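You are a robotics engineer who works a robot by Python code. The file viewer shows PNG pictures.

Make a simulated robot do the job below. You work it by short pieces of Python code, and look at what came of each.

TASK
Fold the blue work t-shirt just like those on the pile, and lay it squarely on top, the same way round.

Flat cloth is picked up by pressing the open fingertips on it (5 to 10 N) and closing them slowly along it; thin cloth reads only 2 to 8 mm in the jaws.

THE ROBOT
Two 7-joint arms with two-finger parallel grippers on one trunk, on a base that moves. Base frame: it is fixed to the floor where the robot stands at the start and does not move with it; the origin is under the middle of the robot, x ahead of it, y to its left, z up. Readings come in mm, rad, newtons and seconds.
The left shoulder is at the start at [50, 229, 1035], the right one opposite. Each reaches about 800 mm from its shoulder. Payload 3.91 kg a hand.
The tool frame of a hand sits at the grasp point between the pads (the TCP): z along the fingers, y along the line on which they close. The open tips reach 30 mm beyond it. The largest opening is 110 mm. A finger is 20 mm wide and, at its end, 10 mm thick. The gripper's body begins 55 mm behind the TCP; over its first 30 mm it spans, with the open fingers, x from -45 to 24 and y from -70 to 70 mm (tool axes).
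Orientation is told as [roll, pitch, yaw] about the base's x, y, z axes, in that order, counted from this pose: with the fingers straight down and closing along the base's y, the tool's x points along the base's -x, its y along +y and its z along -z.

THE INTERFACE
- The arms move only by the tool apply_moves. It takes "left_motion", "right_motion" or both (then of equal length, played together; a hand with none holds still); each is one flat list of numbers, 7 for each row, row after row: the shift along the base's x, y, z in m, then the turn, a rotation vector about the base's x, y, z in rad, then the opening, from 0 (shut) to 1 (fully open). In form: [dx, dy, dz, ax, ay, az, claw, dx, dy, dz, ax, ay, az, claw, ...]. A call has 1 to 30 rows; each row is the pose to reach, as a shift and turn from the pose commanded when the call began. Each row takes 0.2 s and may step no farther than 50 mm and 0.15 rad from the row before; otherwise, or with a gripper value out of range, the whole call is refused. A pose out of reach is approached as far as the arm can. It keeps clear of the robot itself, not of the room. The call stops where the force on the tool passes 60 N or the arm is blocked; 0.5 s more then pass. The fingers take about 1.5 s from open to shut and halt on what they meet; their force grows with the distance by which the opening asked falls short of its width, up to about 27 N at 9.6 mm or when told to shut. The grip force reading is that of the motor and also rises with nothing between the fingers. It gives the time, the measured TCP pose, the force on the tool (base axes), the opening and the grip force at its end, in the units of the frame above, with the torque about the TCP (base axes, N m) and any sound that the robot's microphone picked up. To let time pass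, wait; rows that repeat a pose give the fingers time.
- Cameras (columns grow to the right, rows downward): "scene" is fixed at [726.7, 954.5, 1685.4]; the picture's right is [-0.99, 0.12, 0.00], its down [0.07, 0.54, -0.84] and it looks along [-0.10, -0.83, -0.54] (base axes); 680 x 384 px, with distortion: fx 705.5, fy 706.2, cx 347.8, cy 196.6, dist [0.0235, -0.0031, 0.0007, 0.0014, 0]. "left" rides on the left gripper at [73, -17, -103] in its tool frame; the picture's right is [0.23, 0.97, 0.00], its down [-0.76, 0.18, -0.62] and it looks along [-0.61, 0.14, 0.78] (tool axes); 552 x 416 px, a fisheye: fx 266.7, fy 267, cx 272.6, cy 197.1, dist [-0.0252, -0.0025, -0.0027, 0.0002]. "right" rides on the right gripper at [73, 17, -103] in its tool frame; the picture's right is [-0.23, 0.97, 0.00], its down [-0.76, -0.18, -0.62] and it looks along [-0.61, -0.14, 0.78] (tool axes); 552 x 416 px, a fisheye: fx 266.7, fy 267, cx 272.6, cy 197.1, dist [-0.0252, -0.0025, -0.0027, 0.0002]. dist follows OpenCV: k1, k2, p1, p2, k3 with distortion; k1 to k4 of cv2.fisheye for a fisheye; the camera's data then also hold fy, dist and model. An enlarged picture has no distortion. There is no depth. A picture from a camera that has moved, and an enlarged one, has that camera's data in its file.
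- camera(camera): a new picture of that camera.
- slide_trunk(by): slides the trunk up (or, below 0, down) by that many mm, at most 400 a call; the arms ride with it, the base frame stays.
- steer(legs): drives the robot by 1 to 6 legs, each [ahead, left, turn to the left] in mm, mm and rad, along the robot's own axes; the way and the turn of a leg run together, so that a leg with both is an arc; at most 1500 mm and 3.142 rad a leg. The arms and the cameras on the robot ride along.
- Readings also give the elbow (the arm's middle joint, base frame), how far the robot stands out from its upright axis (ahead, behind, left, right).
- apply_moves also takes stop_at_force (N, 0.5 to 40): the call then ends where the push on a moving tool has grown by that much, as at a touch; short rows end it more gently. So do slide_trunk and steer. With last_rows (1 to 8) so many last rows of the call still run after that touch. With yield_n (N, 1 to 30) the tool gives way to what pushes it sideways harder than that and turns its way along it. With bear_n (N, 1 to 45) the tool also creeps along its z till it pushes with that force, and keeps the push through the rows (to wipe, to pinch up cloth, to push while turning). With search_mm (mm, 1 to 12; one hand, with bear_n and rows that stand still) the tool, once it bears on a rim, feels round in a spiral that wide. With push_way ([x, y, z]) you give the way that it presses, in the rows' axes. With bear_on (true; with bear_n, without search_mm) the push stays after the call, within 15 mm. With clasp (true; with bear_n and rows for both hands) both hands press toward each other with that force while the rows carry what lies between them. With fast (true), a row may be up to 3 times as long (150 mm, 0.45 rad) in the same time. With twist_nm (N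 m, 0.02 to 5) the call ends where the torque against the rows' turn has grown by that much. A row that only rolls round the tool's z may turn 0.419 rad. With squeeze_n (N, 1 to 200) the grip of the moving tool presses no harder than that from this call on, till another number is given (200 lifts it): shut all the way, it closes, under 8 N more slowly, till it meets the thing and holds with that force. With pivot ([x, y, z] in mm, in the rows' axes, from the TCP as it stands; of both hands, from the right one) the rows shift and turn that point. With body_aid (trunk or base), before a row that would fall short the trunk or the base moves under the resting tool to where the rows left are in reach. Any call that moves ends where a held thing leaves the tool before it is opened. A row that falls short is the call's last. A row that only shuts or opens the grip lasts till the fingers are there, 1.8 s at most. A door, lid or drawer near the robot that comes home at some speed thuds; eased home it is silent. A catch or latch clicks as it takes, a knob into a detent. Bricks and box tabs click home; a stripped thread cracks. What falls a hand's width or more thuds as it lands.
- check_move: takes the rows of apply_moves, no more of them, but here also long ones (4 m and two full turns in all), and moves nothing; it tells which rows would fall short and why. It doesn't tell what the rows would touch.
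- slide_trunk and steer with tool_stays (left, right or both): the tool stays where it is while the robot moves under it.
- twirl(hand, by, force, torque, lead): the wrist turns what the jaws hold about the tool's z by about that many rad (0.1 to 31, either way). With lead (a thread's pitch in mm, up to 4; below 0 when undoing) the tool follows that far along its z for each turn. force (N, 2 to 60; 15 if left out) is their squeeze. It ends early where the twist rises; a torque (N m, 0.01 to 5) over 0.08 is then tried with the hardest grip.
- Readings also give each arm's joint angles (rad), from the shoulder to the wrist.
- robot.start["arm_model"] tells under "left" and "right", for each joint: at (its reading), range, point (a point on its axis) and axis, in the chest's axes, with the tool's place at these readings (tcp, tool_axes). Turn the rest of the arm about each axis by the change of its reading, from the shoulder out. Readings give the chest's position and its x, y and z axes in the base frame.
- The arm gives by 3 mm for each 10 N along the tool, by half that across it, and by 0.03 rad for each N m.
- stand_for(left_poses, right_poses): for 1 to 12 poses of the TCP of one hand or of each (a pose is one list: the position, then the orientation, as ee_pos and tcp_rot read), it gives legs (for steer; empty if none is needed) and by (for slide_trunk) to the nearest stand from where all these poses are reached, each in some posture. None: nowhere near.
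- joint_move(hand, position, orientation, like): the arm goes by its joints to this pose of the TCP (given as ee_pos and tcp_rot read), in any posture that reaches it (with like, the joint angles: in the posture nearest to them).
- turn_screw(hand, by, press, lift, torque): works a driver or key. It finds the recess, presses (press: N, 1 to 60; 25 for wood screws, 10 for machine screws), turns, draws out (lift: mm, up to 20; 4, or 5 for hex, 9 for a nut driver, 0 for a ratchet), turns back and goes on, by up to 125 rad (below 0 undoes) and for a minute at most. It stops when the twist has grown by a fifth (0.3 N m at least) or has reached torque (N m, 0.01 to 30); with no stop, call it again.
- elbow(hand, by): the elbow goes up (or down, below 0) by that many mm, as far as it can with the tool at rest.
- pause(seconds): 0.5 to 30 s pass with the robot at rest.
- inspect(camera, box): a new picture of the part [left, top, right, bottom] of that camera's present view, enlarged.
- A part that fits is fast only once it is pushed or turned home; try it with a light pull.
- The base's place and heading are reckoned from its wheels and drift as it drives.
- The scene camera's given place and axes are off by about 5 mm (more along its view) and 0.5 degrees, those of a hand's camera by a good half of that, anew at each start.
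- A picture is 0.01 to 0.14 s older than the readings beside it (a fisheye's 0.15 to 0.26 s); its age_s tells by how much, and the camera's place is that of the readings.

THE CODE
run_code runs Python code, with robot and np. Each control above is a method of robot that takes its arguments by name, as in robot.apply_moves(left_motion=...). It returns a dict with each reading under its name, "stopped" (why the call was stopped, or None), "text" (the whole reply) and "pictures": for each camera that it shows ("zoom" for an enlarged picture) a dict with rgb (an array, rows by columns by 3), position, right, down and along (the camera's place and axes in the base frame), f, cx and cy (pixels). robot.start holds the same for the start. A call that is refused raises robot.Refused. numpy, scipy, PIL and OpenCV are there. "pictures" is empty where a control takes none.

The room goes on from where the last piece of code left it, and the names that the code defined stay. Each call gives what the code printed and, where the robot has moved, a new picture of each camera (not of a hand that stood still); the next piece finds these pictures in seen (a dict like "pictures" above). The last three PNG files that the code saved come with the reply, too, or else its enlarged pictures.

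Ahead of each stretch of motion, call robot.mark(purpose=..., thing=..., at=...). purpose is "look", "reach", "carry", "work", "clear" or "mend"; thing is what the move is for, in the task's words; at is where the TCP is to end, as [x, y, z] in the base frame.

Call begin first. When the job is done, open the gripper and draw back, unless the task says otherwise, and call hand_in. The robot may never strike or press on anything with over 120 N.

Request:
begin()

```text
The code runs in /workdir/runs/start0.
clock: 0.0
left_ee_pos: [389.2, 142.7, 1153.7]
left_tcp_rot: [-0.002, 0.004, -0.005]
left_wrist_force: [0.0, 0.0, 0.0]
left_wrist_torque: [0.0, 0.0, 0.0]
left_grip_width: 110.0
left_gripper_force: 0.1
left_joint angles: [2.66, 0.485, -2.089, 1.534, -0.658, 1.73, -2.283]
left_elbow: [190.0, 357.9, 1280.9]
right_ee_pos: [372.6, -189.8, 1164.5]
right_tcp_rot: [0.003, 0.002, -0.005]
right_wrist_force: [0.0, 0.0, 0.0]
right_wrist_torque: [0.0, 0.0, 0.0]
right_grip_width: 110.0
right_gripper_force: 0.0
right_joint angles: [2.721, 0.613, -2.112, 1.59, -0.684, 1.796, -2.314]
right_elbow: [167.0, -393.0, 1272.1]
trunk travel left (down, up): [-255.0, 248.0]
robot x, y, heading: [1.7, -0.7, 0.0]
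stands out: [440.0, 300.0, 430.0, 460.0]
chest position: [0.1, -0.1, 1035.4]
chest axes: [[1.0, 0.0, 0.0], [0.0, 1.0, 0.0], [0.0, 0.0, 1.0]]
at 0 s; pictures: scene, right, left
```

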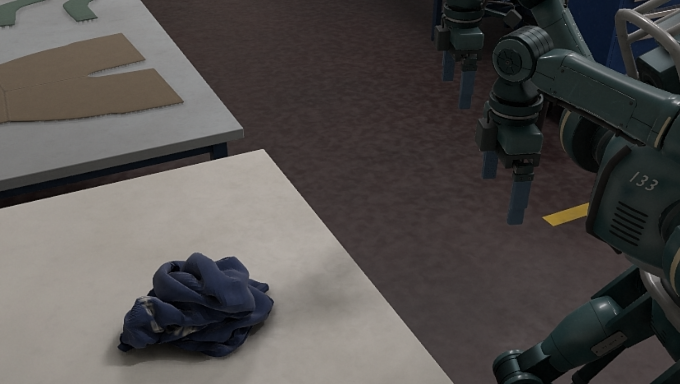

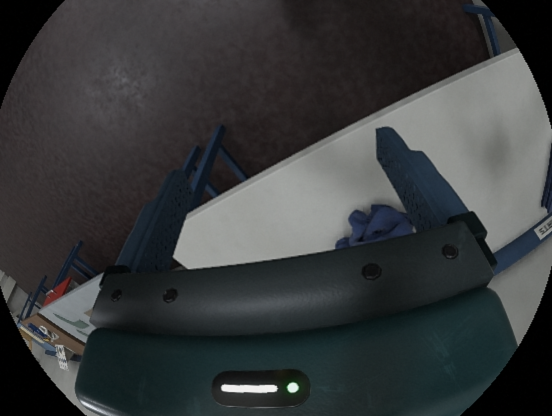

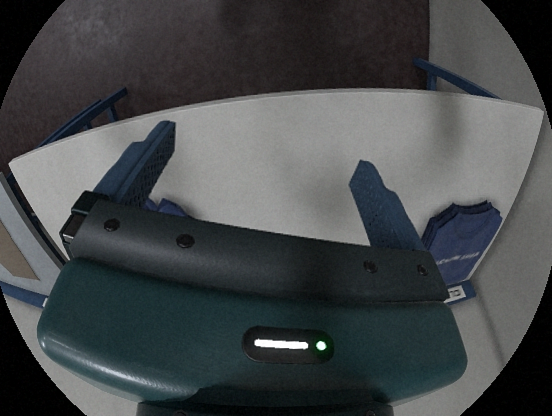

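```python
import json
s=robot.start
print(s.keys())
print(s['text'])
for k,p in s['pictures'].items():
    print(k,{a:(b if a!='rgb' else b.shape) for a,b in p.items()})
print(s['arm_model'])
r=robot.inspect(camera='scene',box=[90,220,310,384])
r=robot.inspect(camera='left',box=[390,170,540,310])
r=robot.inspect(camera='right',box=[310,120,552,300])
```

```text
dict_keys(['stopped', 'text', 'clock', 'left_ee_pos', 'left_tcp_rot', 'left_wrist_force', 'left_wrist_torque', 'left_grip_width', 'left_gripper_force', 'left_joint angles', 'left_elbow', 'right_ee_pos', 'right_tcp_rot', 'right_wrist_force', 'right_wrist_torque', 'right_grip_width', 'right_gripper_force', 'right_joint angles', 'right_elbow', 'trunk travel left (down, up)', 'robot x, y, heading', 'stands out', 'chest position', 'chest axes', 'pictures', 'arm_model'])
clock: 0.0
left_ee_pos: [389.2, 142.7, 1153.7]
left_tcp_rot: [-0.002, 0.004, -0.005]
left_wrist_force: [0.0, 0.0, 0.0]
left_wrist_torque: [0.0, 0.0, 0.0]
left_grip_width: 110.0
left_gripper_force: 0.1
left_joint angles: [2.66, 0.485, -2.089, 1.534, -0.658, 1.73, -2.283]
left_elbow: [190.0, 357.9, 1280.9]
right_ee_pos: [372.6, -189.8, 1164.5]
right_tcp_rot: [0.003, 0.002, -0.005]
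right_wrist_force: [0.0, 0.0, 0.0]
right_wrist_torque: [0.0, 0.0, 0.0]
right_grip_width: 110.0
right_gripper_force: 0.0
right_joint angles: [2.721, 0.613, -2.112, 1.59, -0.684, 1.796, -2.314]
right_elbow: [167.0, -393.0, 1272.1]
trunk travel left (down, up): [-255.0, 248.0]
robot x, y, heading: [1.7, -0.7, 0.0]
stands out: [440.0, 300.0, 430.0, 460.0]
chest position: [0.1, -0.1, 1035.4]
chest axes: [[1.0, 0.0, 0.0], [0.0, 1.0, 0.0], [0.0, 0.0, 1.0]]
scene {'position': array([ 726.7,  954.5, 1685.4]), 'right': array([-0.9925,  0.1221,  0.    ]), 'down': array([ 0.0662,  0.538 , -0.8404]), 'along': array([-0.1026, -0.8341, -0.542 ]), 'f': 705.5, 'cx': 347.8, 'cy': 196.6, 'fy': 706.2, 'dist': array([ 0.0235, -0.0031,  0.0007,  0.0014,  0.    ]), 'model': 'radial', 'age_s': 0.13, 'rgb': (384, 680, 3)}
right {'position': array([ 299.2, -172.1, 1266.9]), 'right': array([0.2332, 0.9725, 0.0043]), 'down': array([ 0.7613, -0.1853,  0.6214]), 'along': array([ 0.605 , -0.1415, -0.7835]), 'f': 266.7, 'cx': 272.6, 'cy': 197.1, 'fy': 267.0, 'dist': array([-0.0252, -0.0025, -0.0027,  0.0002]), 'model': 'fisheye', 'age_s': 0.224, 'rgb': (416, 552, 3)}
left {'position': array([ 317. ,  126.4, 1257.4]), 'right': array([-2.215e-01,  9.751e-01, -6.000e-04]), 'down': array([0.7645, 0.174 , 0.6206]), 'along': array([ 0.6053,  0.137 , -0.7841]), 'f': 266.7, 'cx': 272.6, 'cy': 197.1, 'fy': 267.0, 'dist': array([-0.0252, -0.0025, -0.0027,  0.0002]), 'model': 'fisheye', 'age_s': 0.19, 'rgb': (416, 552, 3)}
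{'left': {'at': [2.65936, 0.4852, -2.08986, 1.5338, -0.65851, 1.73049, -2.28376], 'range': [[-1.15192, 2.96706], [-0.40143, 2.56563], [-2.56563, 2.56563], [0.03491, 2.51327], [-2.86234, 2.86234], [-2.00713, 2.00713], [-3.00197, 3.00197]], 'point': [[50.0, 164.6, 0.0], [50.0, 229.0, 0.0], [88.1, 272.4, 72.9], [189.7, 358.2, 245.5], [259.1, 296.1, 276.2], [390.1, 143.1, 308.4], [389.8, 143.0, 253.4]], 'axis': [[0.0, -1.0, 0.0], [-0.886, 0.0, 0.4637], [-0.4101, -0.4665, -0.7837], [0.662, 0.4389, -0.6076], [-0.6421, 0.7502, -0.1577], [0.7601, 0.6497, -0.0042], [0.004, 0.0017, 1.0]], 'slides': [False, False, False, False, False, False, False], 'tcp': [389.3, 142.7, 118.4], 'tool_axes': [[-1.0, 0.0057, 0.004], [0.0057, 1.0, -0.0018], [-0.004, -0.0017, -1.0]]}, 'right': {'at': [2.72167, 0.61244, -2.11115, 1.59069, -0.68469, 1.79664, -2.31361], 'range': [[-1.15192, 2.96706], [-0.40143, 2.56563], [-2.56563, 2.56563], [0.03491, 2.51327], [-2.86234, 2.86234], [-2.00713, 2.00713], [-3.00197, 3.00197]], 'point': [[50.0, -164.6, 0.0], [50.0, -229.0, 0.0], [81.0, -282.5, 69.5], [166.8, -393.2, 236.4], [237.5, -335.9, 273.1], [372.9, -190.5, 319.1], [372.8, -190.2, 264.1]], 'axis': [[0.0, -1.0, 0.0], [0.9131, 0.0, -0.4077], [0.3336, -0.5748, 0.7472], [-0.6625, 0.4209, 0.6196], [0.6639, 0.713, 0.2254], [-0.7326, 0.6807, 0.0045], [-0.0022, 0.0042, -1.0]], 'slides': [False, False, False, False, False, False, False], 'tcp': [372.5, -189.7, 129.1], 'tool_axes': [[-1.0, 0.0059, 0.0022], [0.0059, 1.0, 0.0042], [-0.0022, 0.0042, -1.0]]}}
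at 0 s; pictures: 002_zoom.png, 003_zoom.png, 004_zoom.png
```

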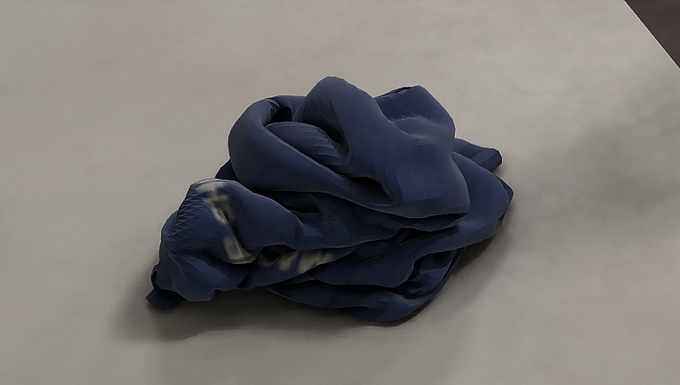

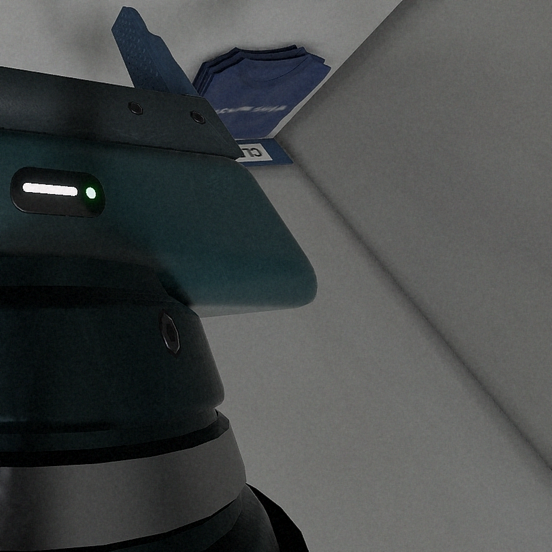

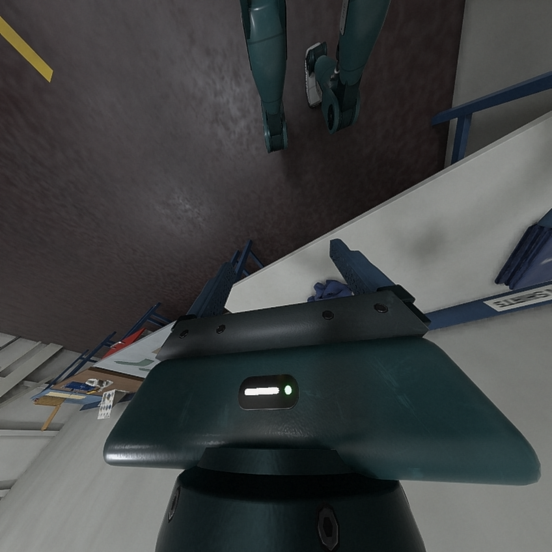

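```python
import cv2
from PIL import Image
print(r['text'])
print({a:(b if a!='rgb' else b.shape) for a,b in r['pictures']['zoom'].items()})
def ray(p,u,v):
    fx=p['f'];fy=p.get('fy',fx)
    K=np.array([[fx,0,p['cx']],[0,fy,p['cy']],[0,0,1.]])
    m=p.get('model',None)
    if m=='fisheye':
        xd=(u-p['cx'])/fx; yd=(v-p['cy'])/fy
        td=np.hypot(xd,yd); k=p['dist']; t=td
        for i in range(30):
            t=td/(1+k[0]*t**2+k[1]*t**4+k[2]*t**6+k[3]*t**8)
        d=np.array([np.sin(t)*xd/max(td,1e-9),np.sin(t)*yd/max(td,1e-9),np.cos(t)])
    elif m=='radial':
        x,y=cv2.undistortPoints(np.array([[[u,v]]],float),K,np.array(p['dist']))[0,0]
        d=np.array([x,y,1.])
    else:
        d=np.array([(u-p['cx'])/fx,(v-p['cy'])/fy,1.])
    w=d[0]*np.array(p['right'])+d[1]*np.array(p['down'])+d[2]*np.array(p['along'])
    return w/np.linalg.norm(w)
def onz(p,u,v,z):
    d=ray(p,u,v);o=np.array(p['position'])
    return o+d*(z-o[2])/d[2]
def proj(p,P):
    P=np.asarray(P,float);sh=P.shape[:-1]
    Q=P.reshape(-1,3)-np.array(p['position'])
    c=np.stack([Q@np.array(p['right']),Q@np.array(p['down']),Q@np.array(p['along'])],1)
    fx=p['f'];fy=p.get('fy',fx);m=p.get('model',None)
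    if m=='fisheye':
        rr=np.hypot(c[:,0],c[:,1]);t=np.arctan2(rr,c[:,2]);k=p['dist']
        td=t*(1+k[0]*t**2+k[1]*t**4+k[2]*t**6+k[3]*t**8)
        x=td*c[:,0]/np.maximum(rr,1e-9);y=td*c[:,1]/np.maximum(rr,1e-9)
        bad=t>1.45
    else:
        x=c[:,0]/c[:,2];y=c[:,1]/c[:,2];bad=c[:,2]<=0
        if m=='radial':
            k1,k2,p1,p2,k3=p['dist'];r2=x*x+y*y;g=1+k1*r2+k2*r2**2+k3*r2**3
            bad=bad|(r2>1.5)
            x,y=x*g+2*p1*x*y+p2*(r2+2*x*x),y*g+p1*(r2+2*y*y)+2*p2*x*y
    o=np.stack([fx*x+p['cx'],fy*y+p['cy']],1);o[bad]=-1000
    return o.reshape(sh+(2,))
def tri(*obs):
    A=np.zeros((3,3));b=np.zeros(3)
    for p,u,v in obs:
        d=ray(p,u,v);M=np.eye(3)-np.outer(d,d);A+=M;b+=M@np.array(p['position'])
    X=np.linalg.solve(A,b)
    return X,[round(float(np.linalg.norm(np.cross(X-np.array(p['position']),ray(p,u,v)))),1) for p,u,v in obs]
P0=s['pictures']
print(tri((P0['scene'],264,149),(P0['left'],9,163),(P0['right'],187,214)))
for k in ['left','right']:
    Image.fromarray(P0[k]['rgb']).resize((1104,832),Image.LANCZOS).save(k+'.png')
```

```text
0.48 times; it has an f, cx and cy of its own
{'position': array([ 299.2, -172.1, 1266.9]), 'right': array([0.2332, 0.9725, 0.0043]), 'down': array([ 0.7613, -0.1853,  0.6214]), 'along': array([ 0.605 , -0.1415, -0.7835]), 'f': 128.7, 'cx': 275.8, 'cy': 275.8, 'age_s': 0.224, 'rgb': (552, 552, 3)}
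(array([ 693.84594418, -513.70130652,  840.71291636]), [61.6, 35.2, 66.0])
at 0 s; pictures: left.png, right.png
```

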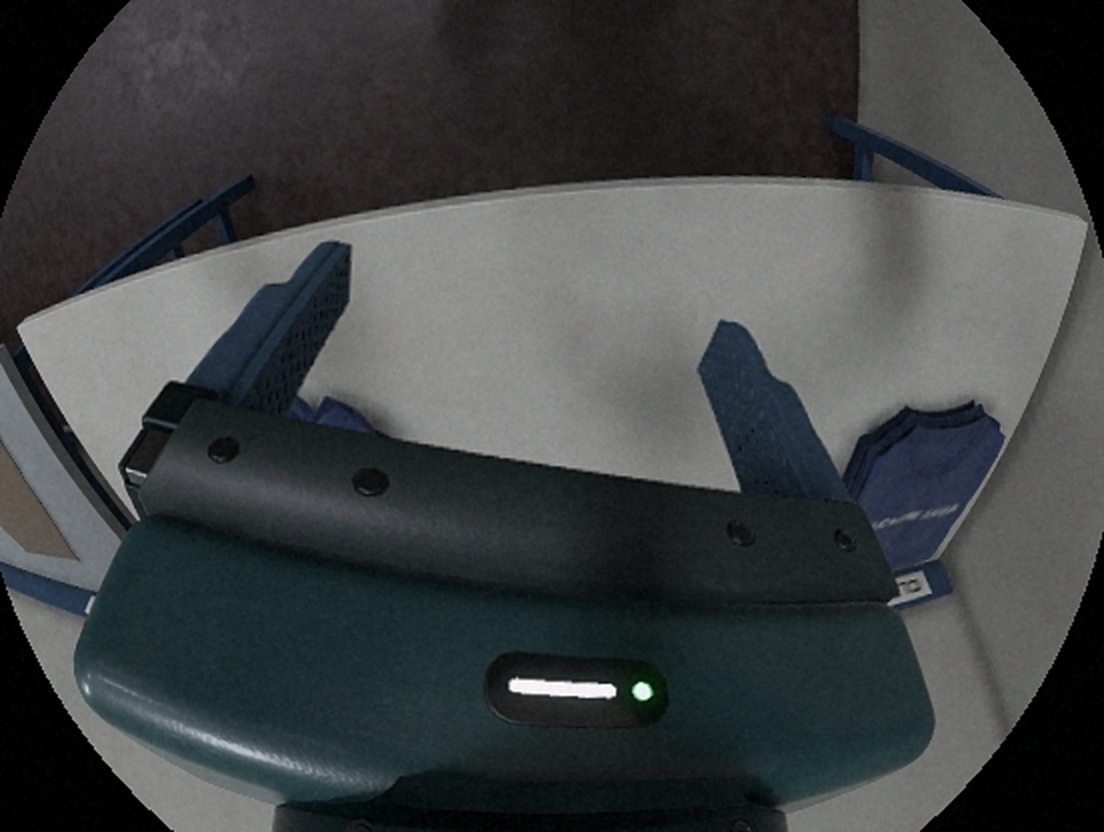

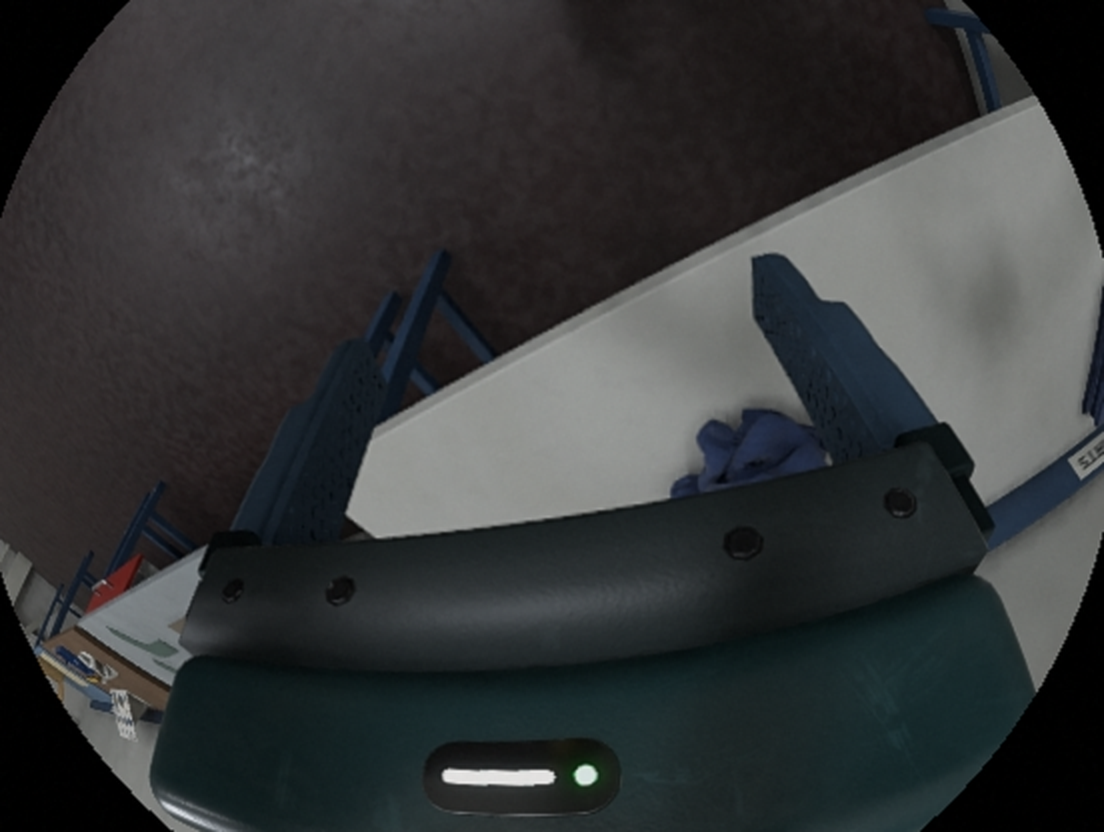

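```python
print(tri((P0['scene'],264,149),(P0['left'],9.5,163)))
for z in (700,740,780,820,860):
    print(z,[onz(P0['scene'],*q,z).round()[:2] for q in [(264,149),(452,383),(0,208)]],
      [onz(P0['left'],*q,z).round()[:2] for q in [(9.5,163),(272,95),(543,110)]],
      [onz(P0['right'],*q,z).round()[:2] for q in [(188,219),(350,129),(518,53)]])
def ortho(p,z,x0,x1,y0,y1,res=2.0,grid=100,gain=1.0):
    # picture: up = +x, left = +y
    xs=np.arange(x1,x0,-res);ys=np.arange(y1,y0,-res)
    X,Y=np.meshgrid(xs,ys,indexing='ij')
    uv=proj(p,np.stack([X,Y,np.full_like(X,z)],-1)).astype(np.float32)
    im=cv2.remap(p['rgb'],uv[...,0],uv[...,1],cv2.INTER_CUBIC)
    if gain!=1: im=(255*(im/255.)**(1/gain)).astype(np.uint8)
    im=np.ascontiguousarray(im)
    if grid:
        ov=im.copy()
        for x in np.arange(np.ceil(x0/grid)*grid,x1,grid):
            r_=int(round((x1-x)/res));cv2.line(ov,(0,r_),(im.shape[1],r_),(255,255,0),1)
            cv2.putText(im,str(int(x)),(2,r_-2),0,0.4,(255,60,60),1)
        for y in np.arange(np.ceil(y0/grid)*grid,y1,grid):
            c_=int(round((y1-y)/res));cv2.line(ov,(c_,0),(c_,im.shape[0]),(255,255,0),1)
            cv2.putText(im,str(int(y)),(c_+2,12),0,0.4,(255,60,60),1)
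        im=cv2.addWeighted(ov,0.25,im,0.75,0)
    return im
def save(im,n): Image.fromarray(im).save(n)
```

```text
(array([ 745.77301869, -675.29403138,  780.51236613]), [9.7, 9.7])
700 [array([ 749., -842.]), array([428.,  83.]), array([1412., -617.])] [array([ 808., -789.]), array([477., 161.]), array([ 179., 1031.])] [array([ 759., -543.]), array([580., -49.]), array([393., 527.])]
740 [array([ 748., -769.]), array([440., 119.]), array([1384., -553.])] [array([ 773., -723.]), array([466., 159.]), array([189., 966.])] [array([ 726., -516.]), array([561., -57.]), array([387., 478.])]
780 [array([ 747., -696.]), array([452., 154.]), array([1356., -489.])] [array([ 738., -658.]), array([454., 156.]), array([199., 901.])] [array([ 694., -490.]), array([541., -66.]), array([380., 429.])]
820 [array([ 746., -623.]), array([464., 190.]), array([1328., -425.])] [array([ 703., -592.]), array([443., 154.]), array([209., 836.])] [array([ 661., -464.]), array([521., -75.]), array([373., 379.])]
860 [array([ 745., -550.]), array([477., 225.]), array([1300., -362.])] [array([ 667., -526.]), array([431., 151.]), array([219., 771.])] [array([ 629., -438.]), array([501., -83.]), array([367., 330.])]
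at 0 s; pictures: none, as the robot has not moved
```

```python
for k in ['scene','left','right']:
    save(ortho(P0[k],770,100,1700,-900,1300,res=2.5,gain=1.3),k+'.png')
```

```text
at 0 s; pictures: scene.png, left.png, right.png
```

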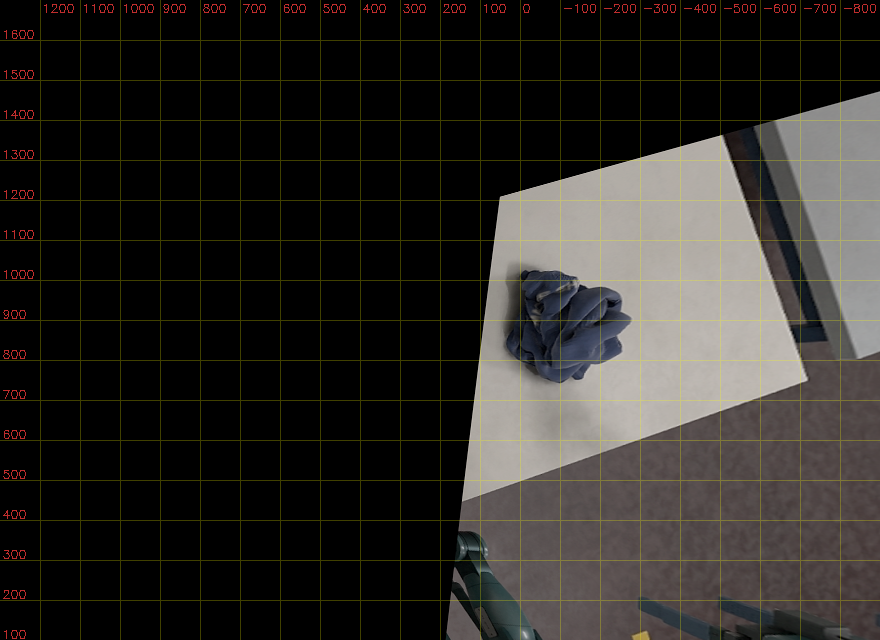

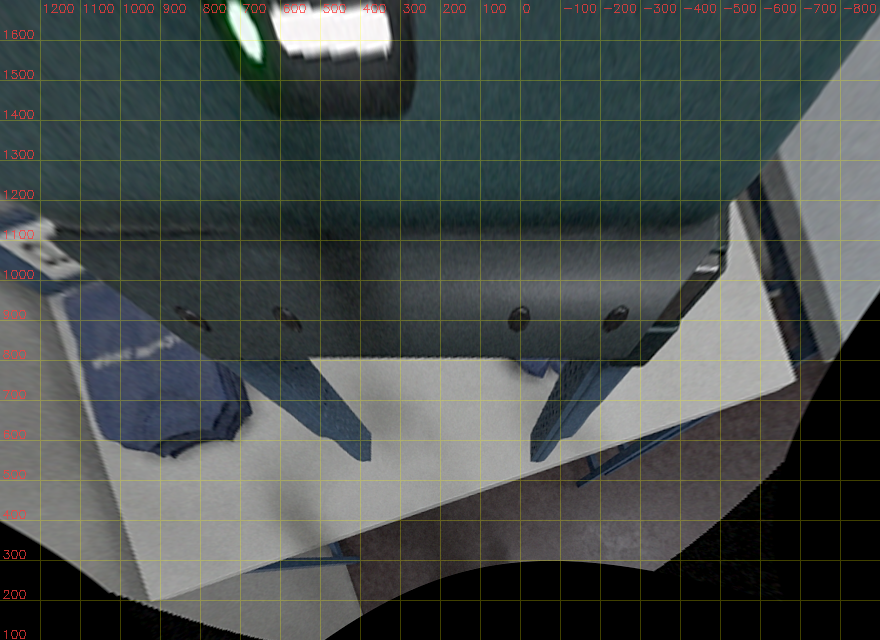

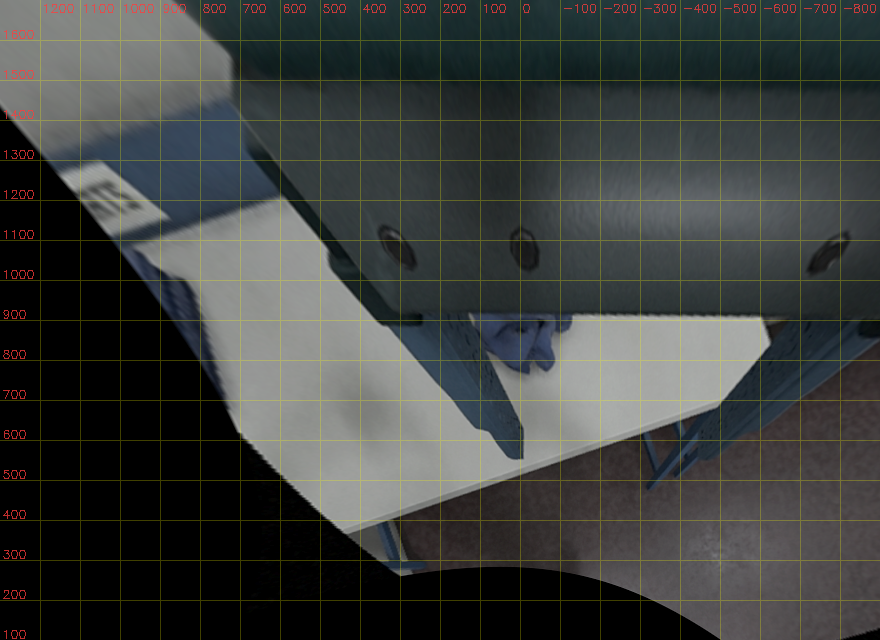

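```python
a=robot.inspect(camera='left',box=[0,0,552,416])
b=robot.inspect(camera='right',box=[200,0,400,100])
c=robot.inspect(camera='scene',box=[440,130,680,384])
for q in (a,b,c): print(q['text'],{k:v for k,v in q['pictures']['zoom'].items() if k!='rgb'})
th=np.radians(18.8);U=np.array([np.cos(th),np.sin(th),0]);V=np.array([-np.sin(th),np.cos(th),0])
for u in (760,950,1100,1200):
    p=U*u+V*680+[0,0,860];p2=U*u+V*400+[0,0,860]
    print(u,robot.stand_for(left_poses=[list(p)+[0,0,th]],right_poses=[list(p2)+[0,0,th]])['text'])
```

```text
0.48 times; it has an f, cx and cy of its own {'position': array([ 317. ,  126.4, 1257.4]), 'right': array([-2.215e-01,  9.751e-01, -6.000e-04]), 'down': array([0.7645, 0.174 , 0.6206]), 'along': array([ 0.6053,  0.137 , -0.7841]), 'f': 128.7, 'cx': 275.8, 'cy': 275.8, 'age_s': 0.19}
1.99 times; it has an f, cx and cy of its own {'position': array([ 299.2, -172.1, 1266.9]), 'right': array([0.2332, 0.9725, 0.0043]), 'down': array([ 0.7613, -0.1853,  0.6214]), 'along': array([ 0.605 , -0.1415, -0.7835]), 'f': 529.5, 'cx': 188.9, 'cy': 657.6, 'age_s': 0.224}
1.52 times; it has an f, cx and cy of its own {'position': array([ 726.7,  954.5, 1685.4]), 'right': array([-0.9925,  0.1221,  0.    ]), 'down': array([ 0.0662,  0.538 , -0.8404]), 'along': array([-0.1026, -0.8341, -0.542 ]), 'f': 1072.4, 'cx': 151.9, 'cy': 101.0, 'age_s': 0.13}
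760 legs: [[150.0, 525.0, 0.0], [0.0, 0.0, 0.262]]
by: 0.0
950 legs: None
by: None
1100 legs: None
by: None
1200 legs: None
by: None
at 0 s; pictures: scene, 005_zoom.png, 006_zoom.png, 007_zoom.png
```

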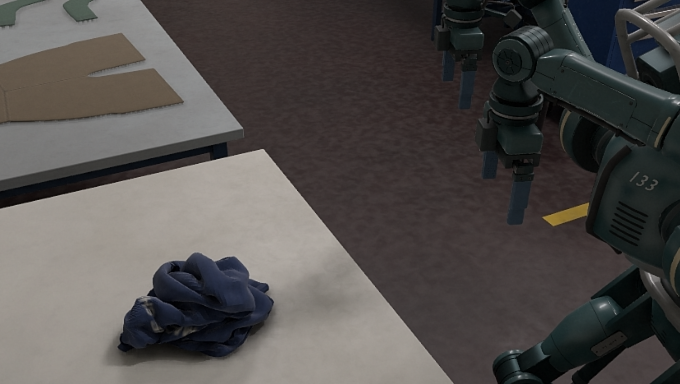

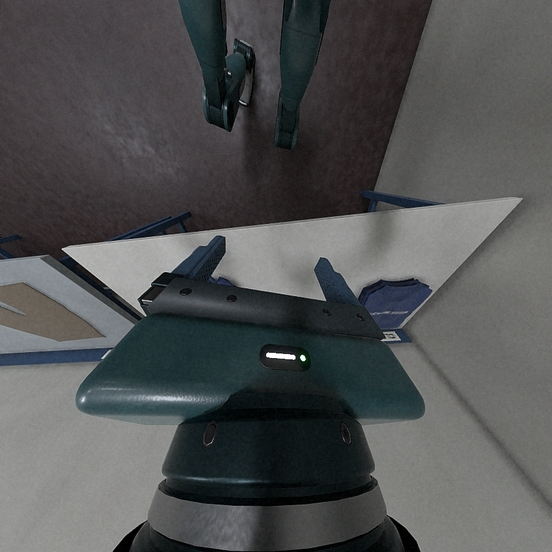

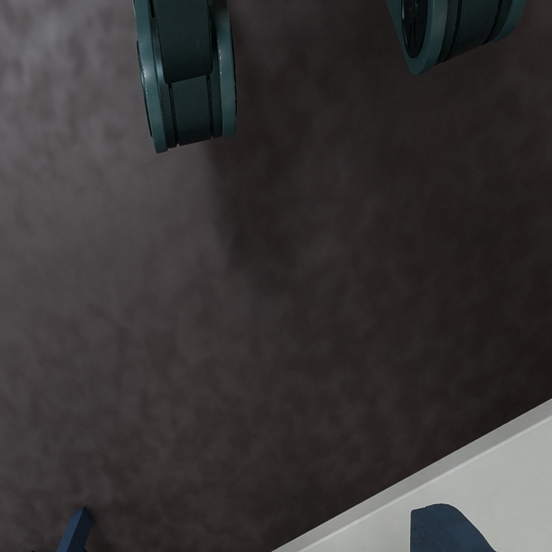

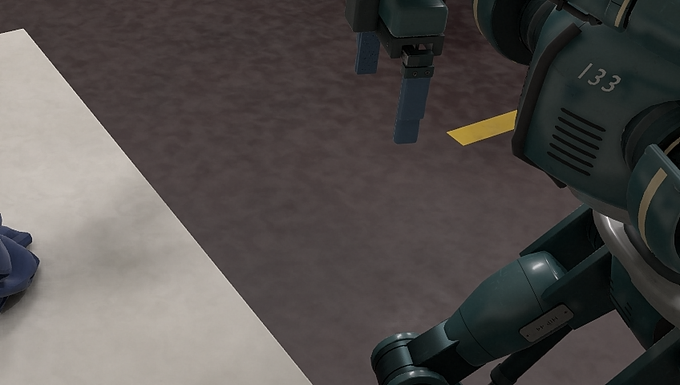

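```python
import time
from scipy.spatial.transform import Rotation as Rot, Slerp
R0=np.diag([-1.,1,-1])
def Rrpy(r): return Rot.from_euler('xyz',r).as_matrix()@R0
def rpy(R): return Rot.from_matrix(R@R0).as_euler('xyz')
ST=dict(s); GR={'left':1.0,'right':1.0}
def upd(r):
    global ST
    for k,v in r.items():
        if k not in('pictures',): ST[k]=v
    return r
def pose(h): return np.array(ST[h+'_ee_pos'],float),Rrpy(ST[h+'_tcp_rot'])
def brief(r=None):
    r=r or ST
    print('t',r.get('clock'),'stopped',r.get('stopped'),'base',r.get('robot x, y, heading'),'chest z',r['chest position'][2])
    for h in('left','right'):
        print(' ',h,r[h+'_ee_pos'],r[h+'_tcp_rot'],'F',r[h+'_wrist_force'],'w',r[h+'_grip_width'],'gf',r[h+'_gripper_force'])
def plan(left=None,right=None,step=40,astep=0.12,n=None):
    # each: list of (pos,R,open) waypoints (None keeps); returns per-hand list of (p,R,g)
    W={'left':left,'right':right};W={h:w for h,w in W.items() if w}
    cur={h:(*pose(h),GR[h]) for h in W};out={h:[] for h in W}
    for i in range(max(len(w) for w in W.values())):
        tg={};m=1
        for h,w in W.items():
            a=w[i] if i<len(w) else (None,None,None)
            t=tuple(c if x is None else x for x,c in zip(a,cur[h]));t=(np.array(t[0],float),t[1],t[2]);tg[h]=t
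            m=max(m,int(np.ceil(np.linalg.norm(t[0]-cur[h][0])/step-1e-6)),int(np.ceil(Rot.from_matrix(t[1]@cur[h][1].T).magnitude()/astep-1e-6)))
        if n is not None: m=max(m,n[i] if hasattr(n,'__len__') else n)
        for h in W:
            c=cur[h];t=tg[h];rv=Rot.from_matrix(t[1]@c[1].T).as_rotvec()
            for k in range(1,m+1):
                f=k/m;out[h].append((c[0]+(t[0]-c[0])*f,Rot.from_rotvec(rv*f).as_matrix()@c[1],c[2]+(t[2]-c[2])*f))
            cur[h]=t
    return out
def rows(h,seq,ref=None):
    p,R=ref or pose(h);o=[]
    for q,Q,g in seq:
        o+=list((q-p)/1000)+list(Rot.from_matrix(Q@R.T).as_rotvec())+[float(np.clip(g,0,1))]
    return [float(x) for x in o]
def play(out,**kw):
    N=len(next(iter(out.values())));i=0;ref={h:pose(h) for h in out}
    nc=int(np.ceil(N/30));sz=int(np.ceil(N/nc))
    while i<N:
        a={h+'_motion':rows(h,q[i:i+sz],ref[h]) for h,q in out.items()}
        r=upd(robot.apply_moves(**a,**kw))
        for h,q in out.items():
            l=q[min(i+sz,N)-1];GR[h]=l[2];ref[h]=(l[0],l[1])
        if r['stopped']: print('STOP',r['stopped']);break
        i+=sz
    return r
def move(left=None,right=None,step=40,astep=0.12,n=None,**kw):
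    return play(plan(left,right,step,astep,n),**kw)
def check(left=None,right=None,step=120,astep=0.4):
    out=plan(left,right,step,astep)
    r=robot.check_move(**{h+'_motion':rows(h,q) for h,q in out.items()})
    print(r['text']);return r
tgt=[([505,570,1150],Rrpy([0,-0.45,0.7]),1.0)]
check(left=tgt)
```

```text
every row is in reach
at 0 s; pictures: scene
```

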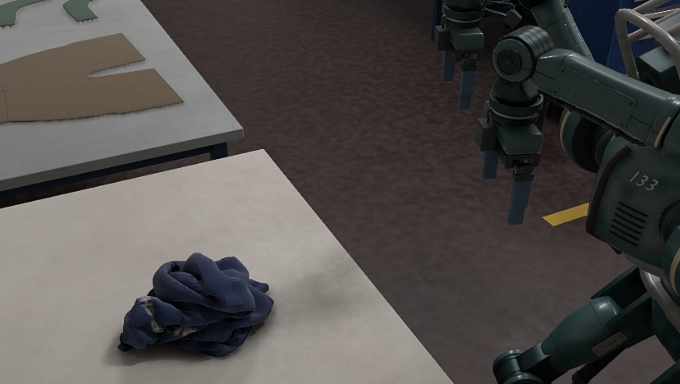

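```python
robot.mark(purpose='look',thing='the pile of folded t-shirts',at=[505,570,1150])
t0=time.time();r=move(left=tgt,step=48);brief(r);print(time.time()-t0, r['pictures'].keys())
```

```text
t 2.6 stopped None base [1.7, -0.7, 0.0] chest z 1035.2
  left [504.3, 570.3, 1150.0] [0.004, -0.447, 0.698] F [0.5, -1.3, 0.3] w 110.0 gf 0.0
  right [372.7, -190.0, 1164.6] [0.005, 0.002, -0.005] F [0.2, -0.1, -0.1] w 110.0 gf 0.1
0.7477881908416748 dict_keys([])
at 3 s; pictures: scene, left
```

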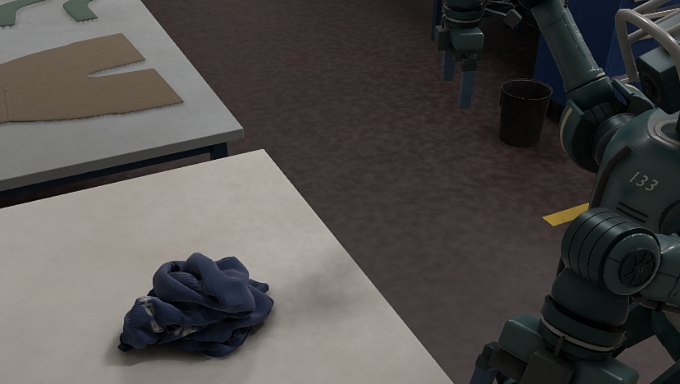

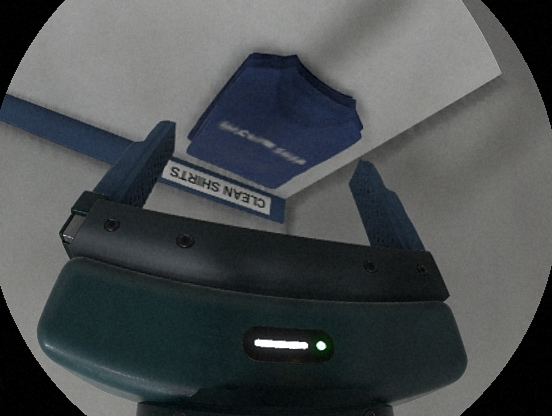

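```python
PL1=seen['left']
def zoom(cam,box,name=None,gain=1.5,scale=1.5,flip=False):
    z=robot.inspect(camera=cam,box=[int(x) for x in box])['pictures']['zoom']
    if name: show(z,name,gain,scale,flip)
    return z
def show(z,name,gain=1.5,scale=1.5,flip=False):
    im=(255*(z['rgb']/255.)**(1/gain)).astype(np.uint8)
    im=cv2.resize(im,None,fx=scale,fy=scale,interpolation=cv2.INTER_CUBIC)
    if flip: im=im[::-1,::-1]
    save(np.ascontiguousarray(im),name)
Z1=zoom('left',[180,40,370,200],'a.png',scale=2)
Z2=zoom('left',[225,40,305,100],'b.png',gain=2,scale=2)
Z3=zoom('left',[290,60,370,140],'c.png',gain=2,scale=2)
```

```text
at 3 s; pictures: a.png, b.png, c.png
```

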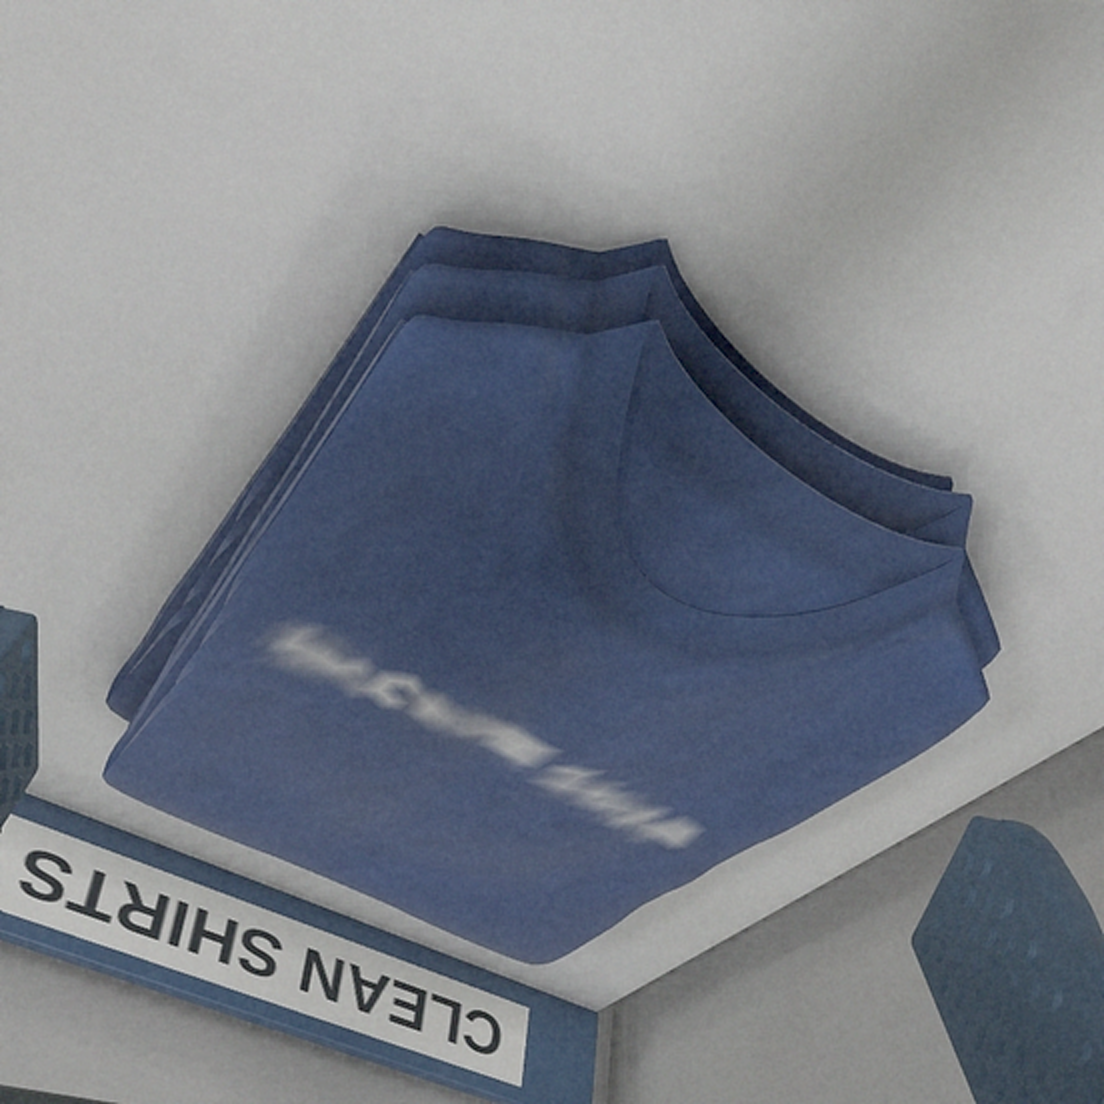

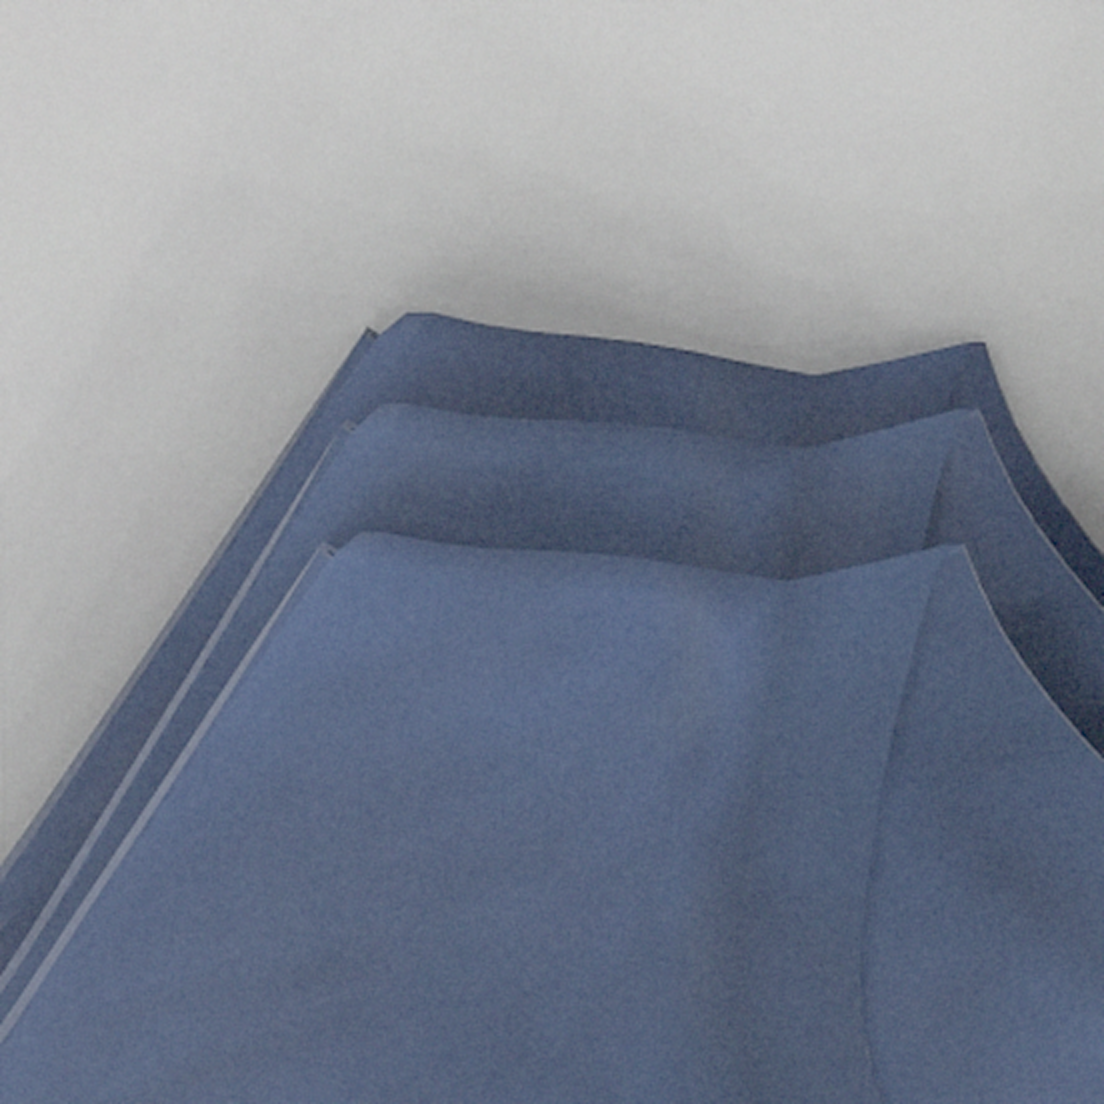

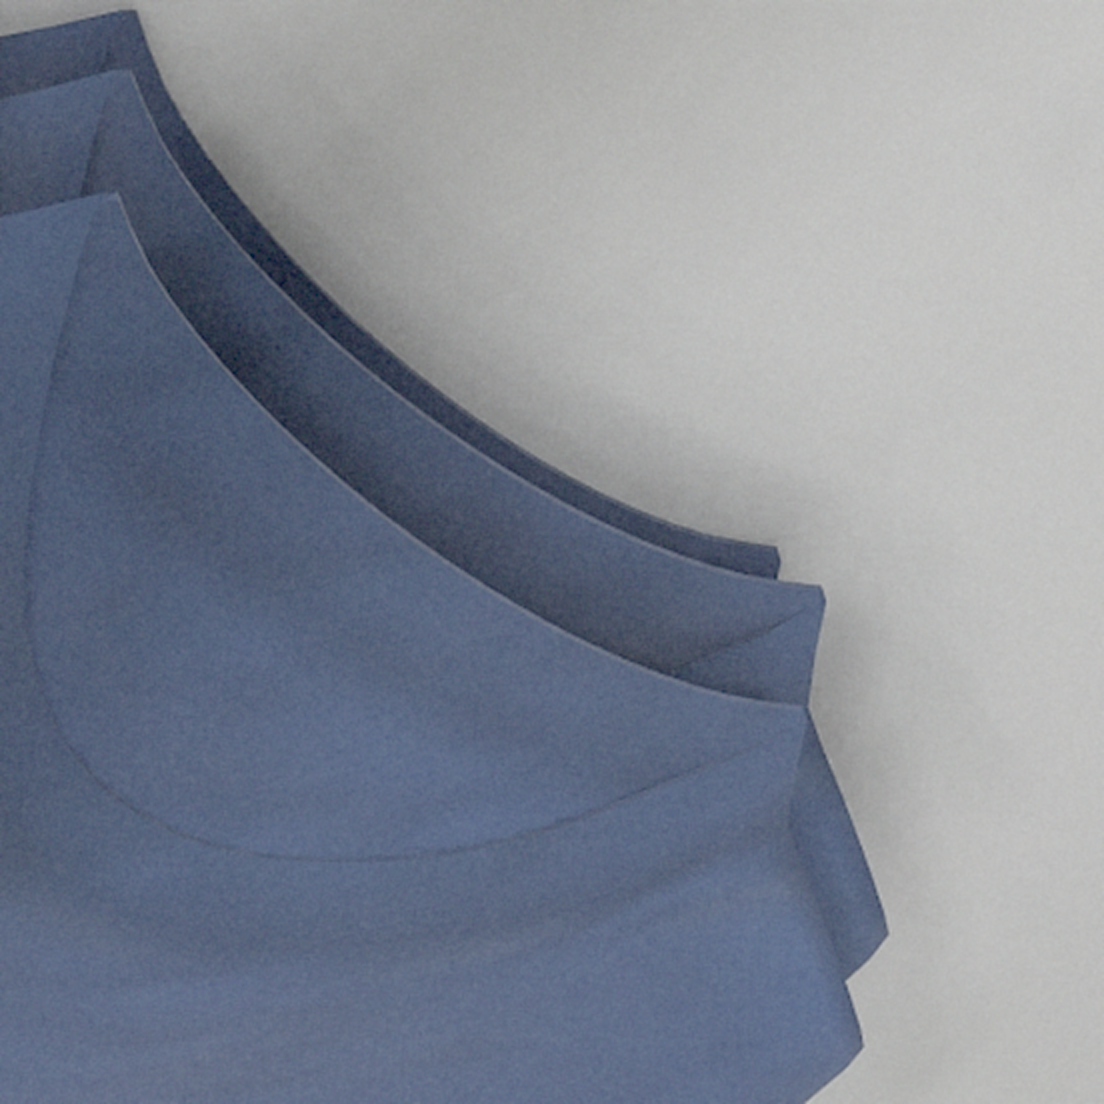

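```python
def tuv(P): P=np.asarray(P,float);return np.array([P@U,P@V,P[2]])
def W(u,v,z): return U*u+V*v+np.array([0,0,z])
im=P0['left']['rgb'][190:300,410:520]
im=(255*(im/255.)**(1/1.7)).astype(np.uint8)
save(cv2.resize(im,None,fx=8,fy=8,interpolation=cv2.INTER_CUBIC),'a.png')
Z4=zoom('left',[182,105,232,165],'b.png',gain=2,scale=2)
Z5=zoom('right',[490,140,552,230],'c.png',gain=2,scale=2)
print({k:v for k,v in Z5.items() if k!='rgb'})
```

```text
{'position': array([ 299.2, -172.4, 1267. ]), 'right': array([0.2333, 0.9724, 0.0047]), 'down': array([ 0.7613, -0.1857,  0.6212]), 'along': array([ 0.605 , -0.1413, -0.7836]), 'f': 618.0, 'cx': -678.5, 'cy': 331.2, 'age_s': 0.223}
at 3 s; pictures: a.png, b.png, c.png
```

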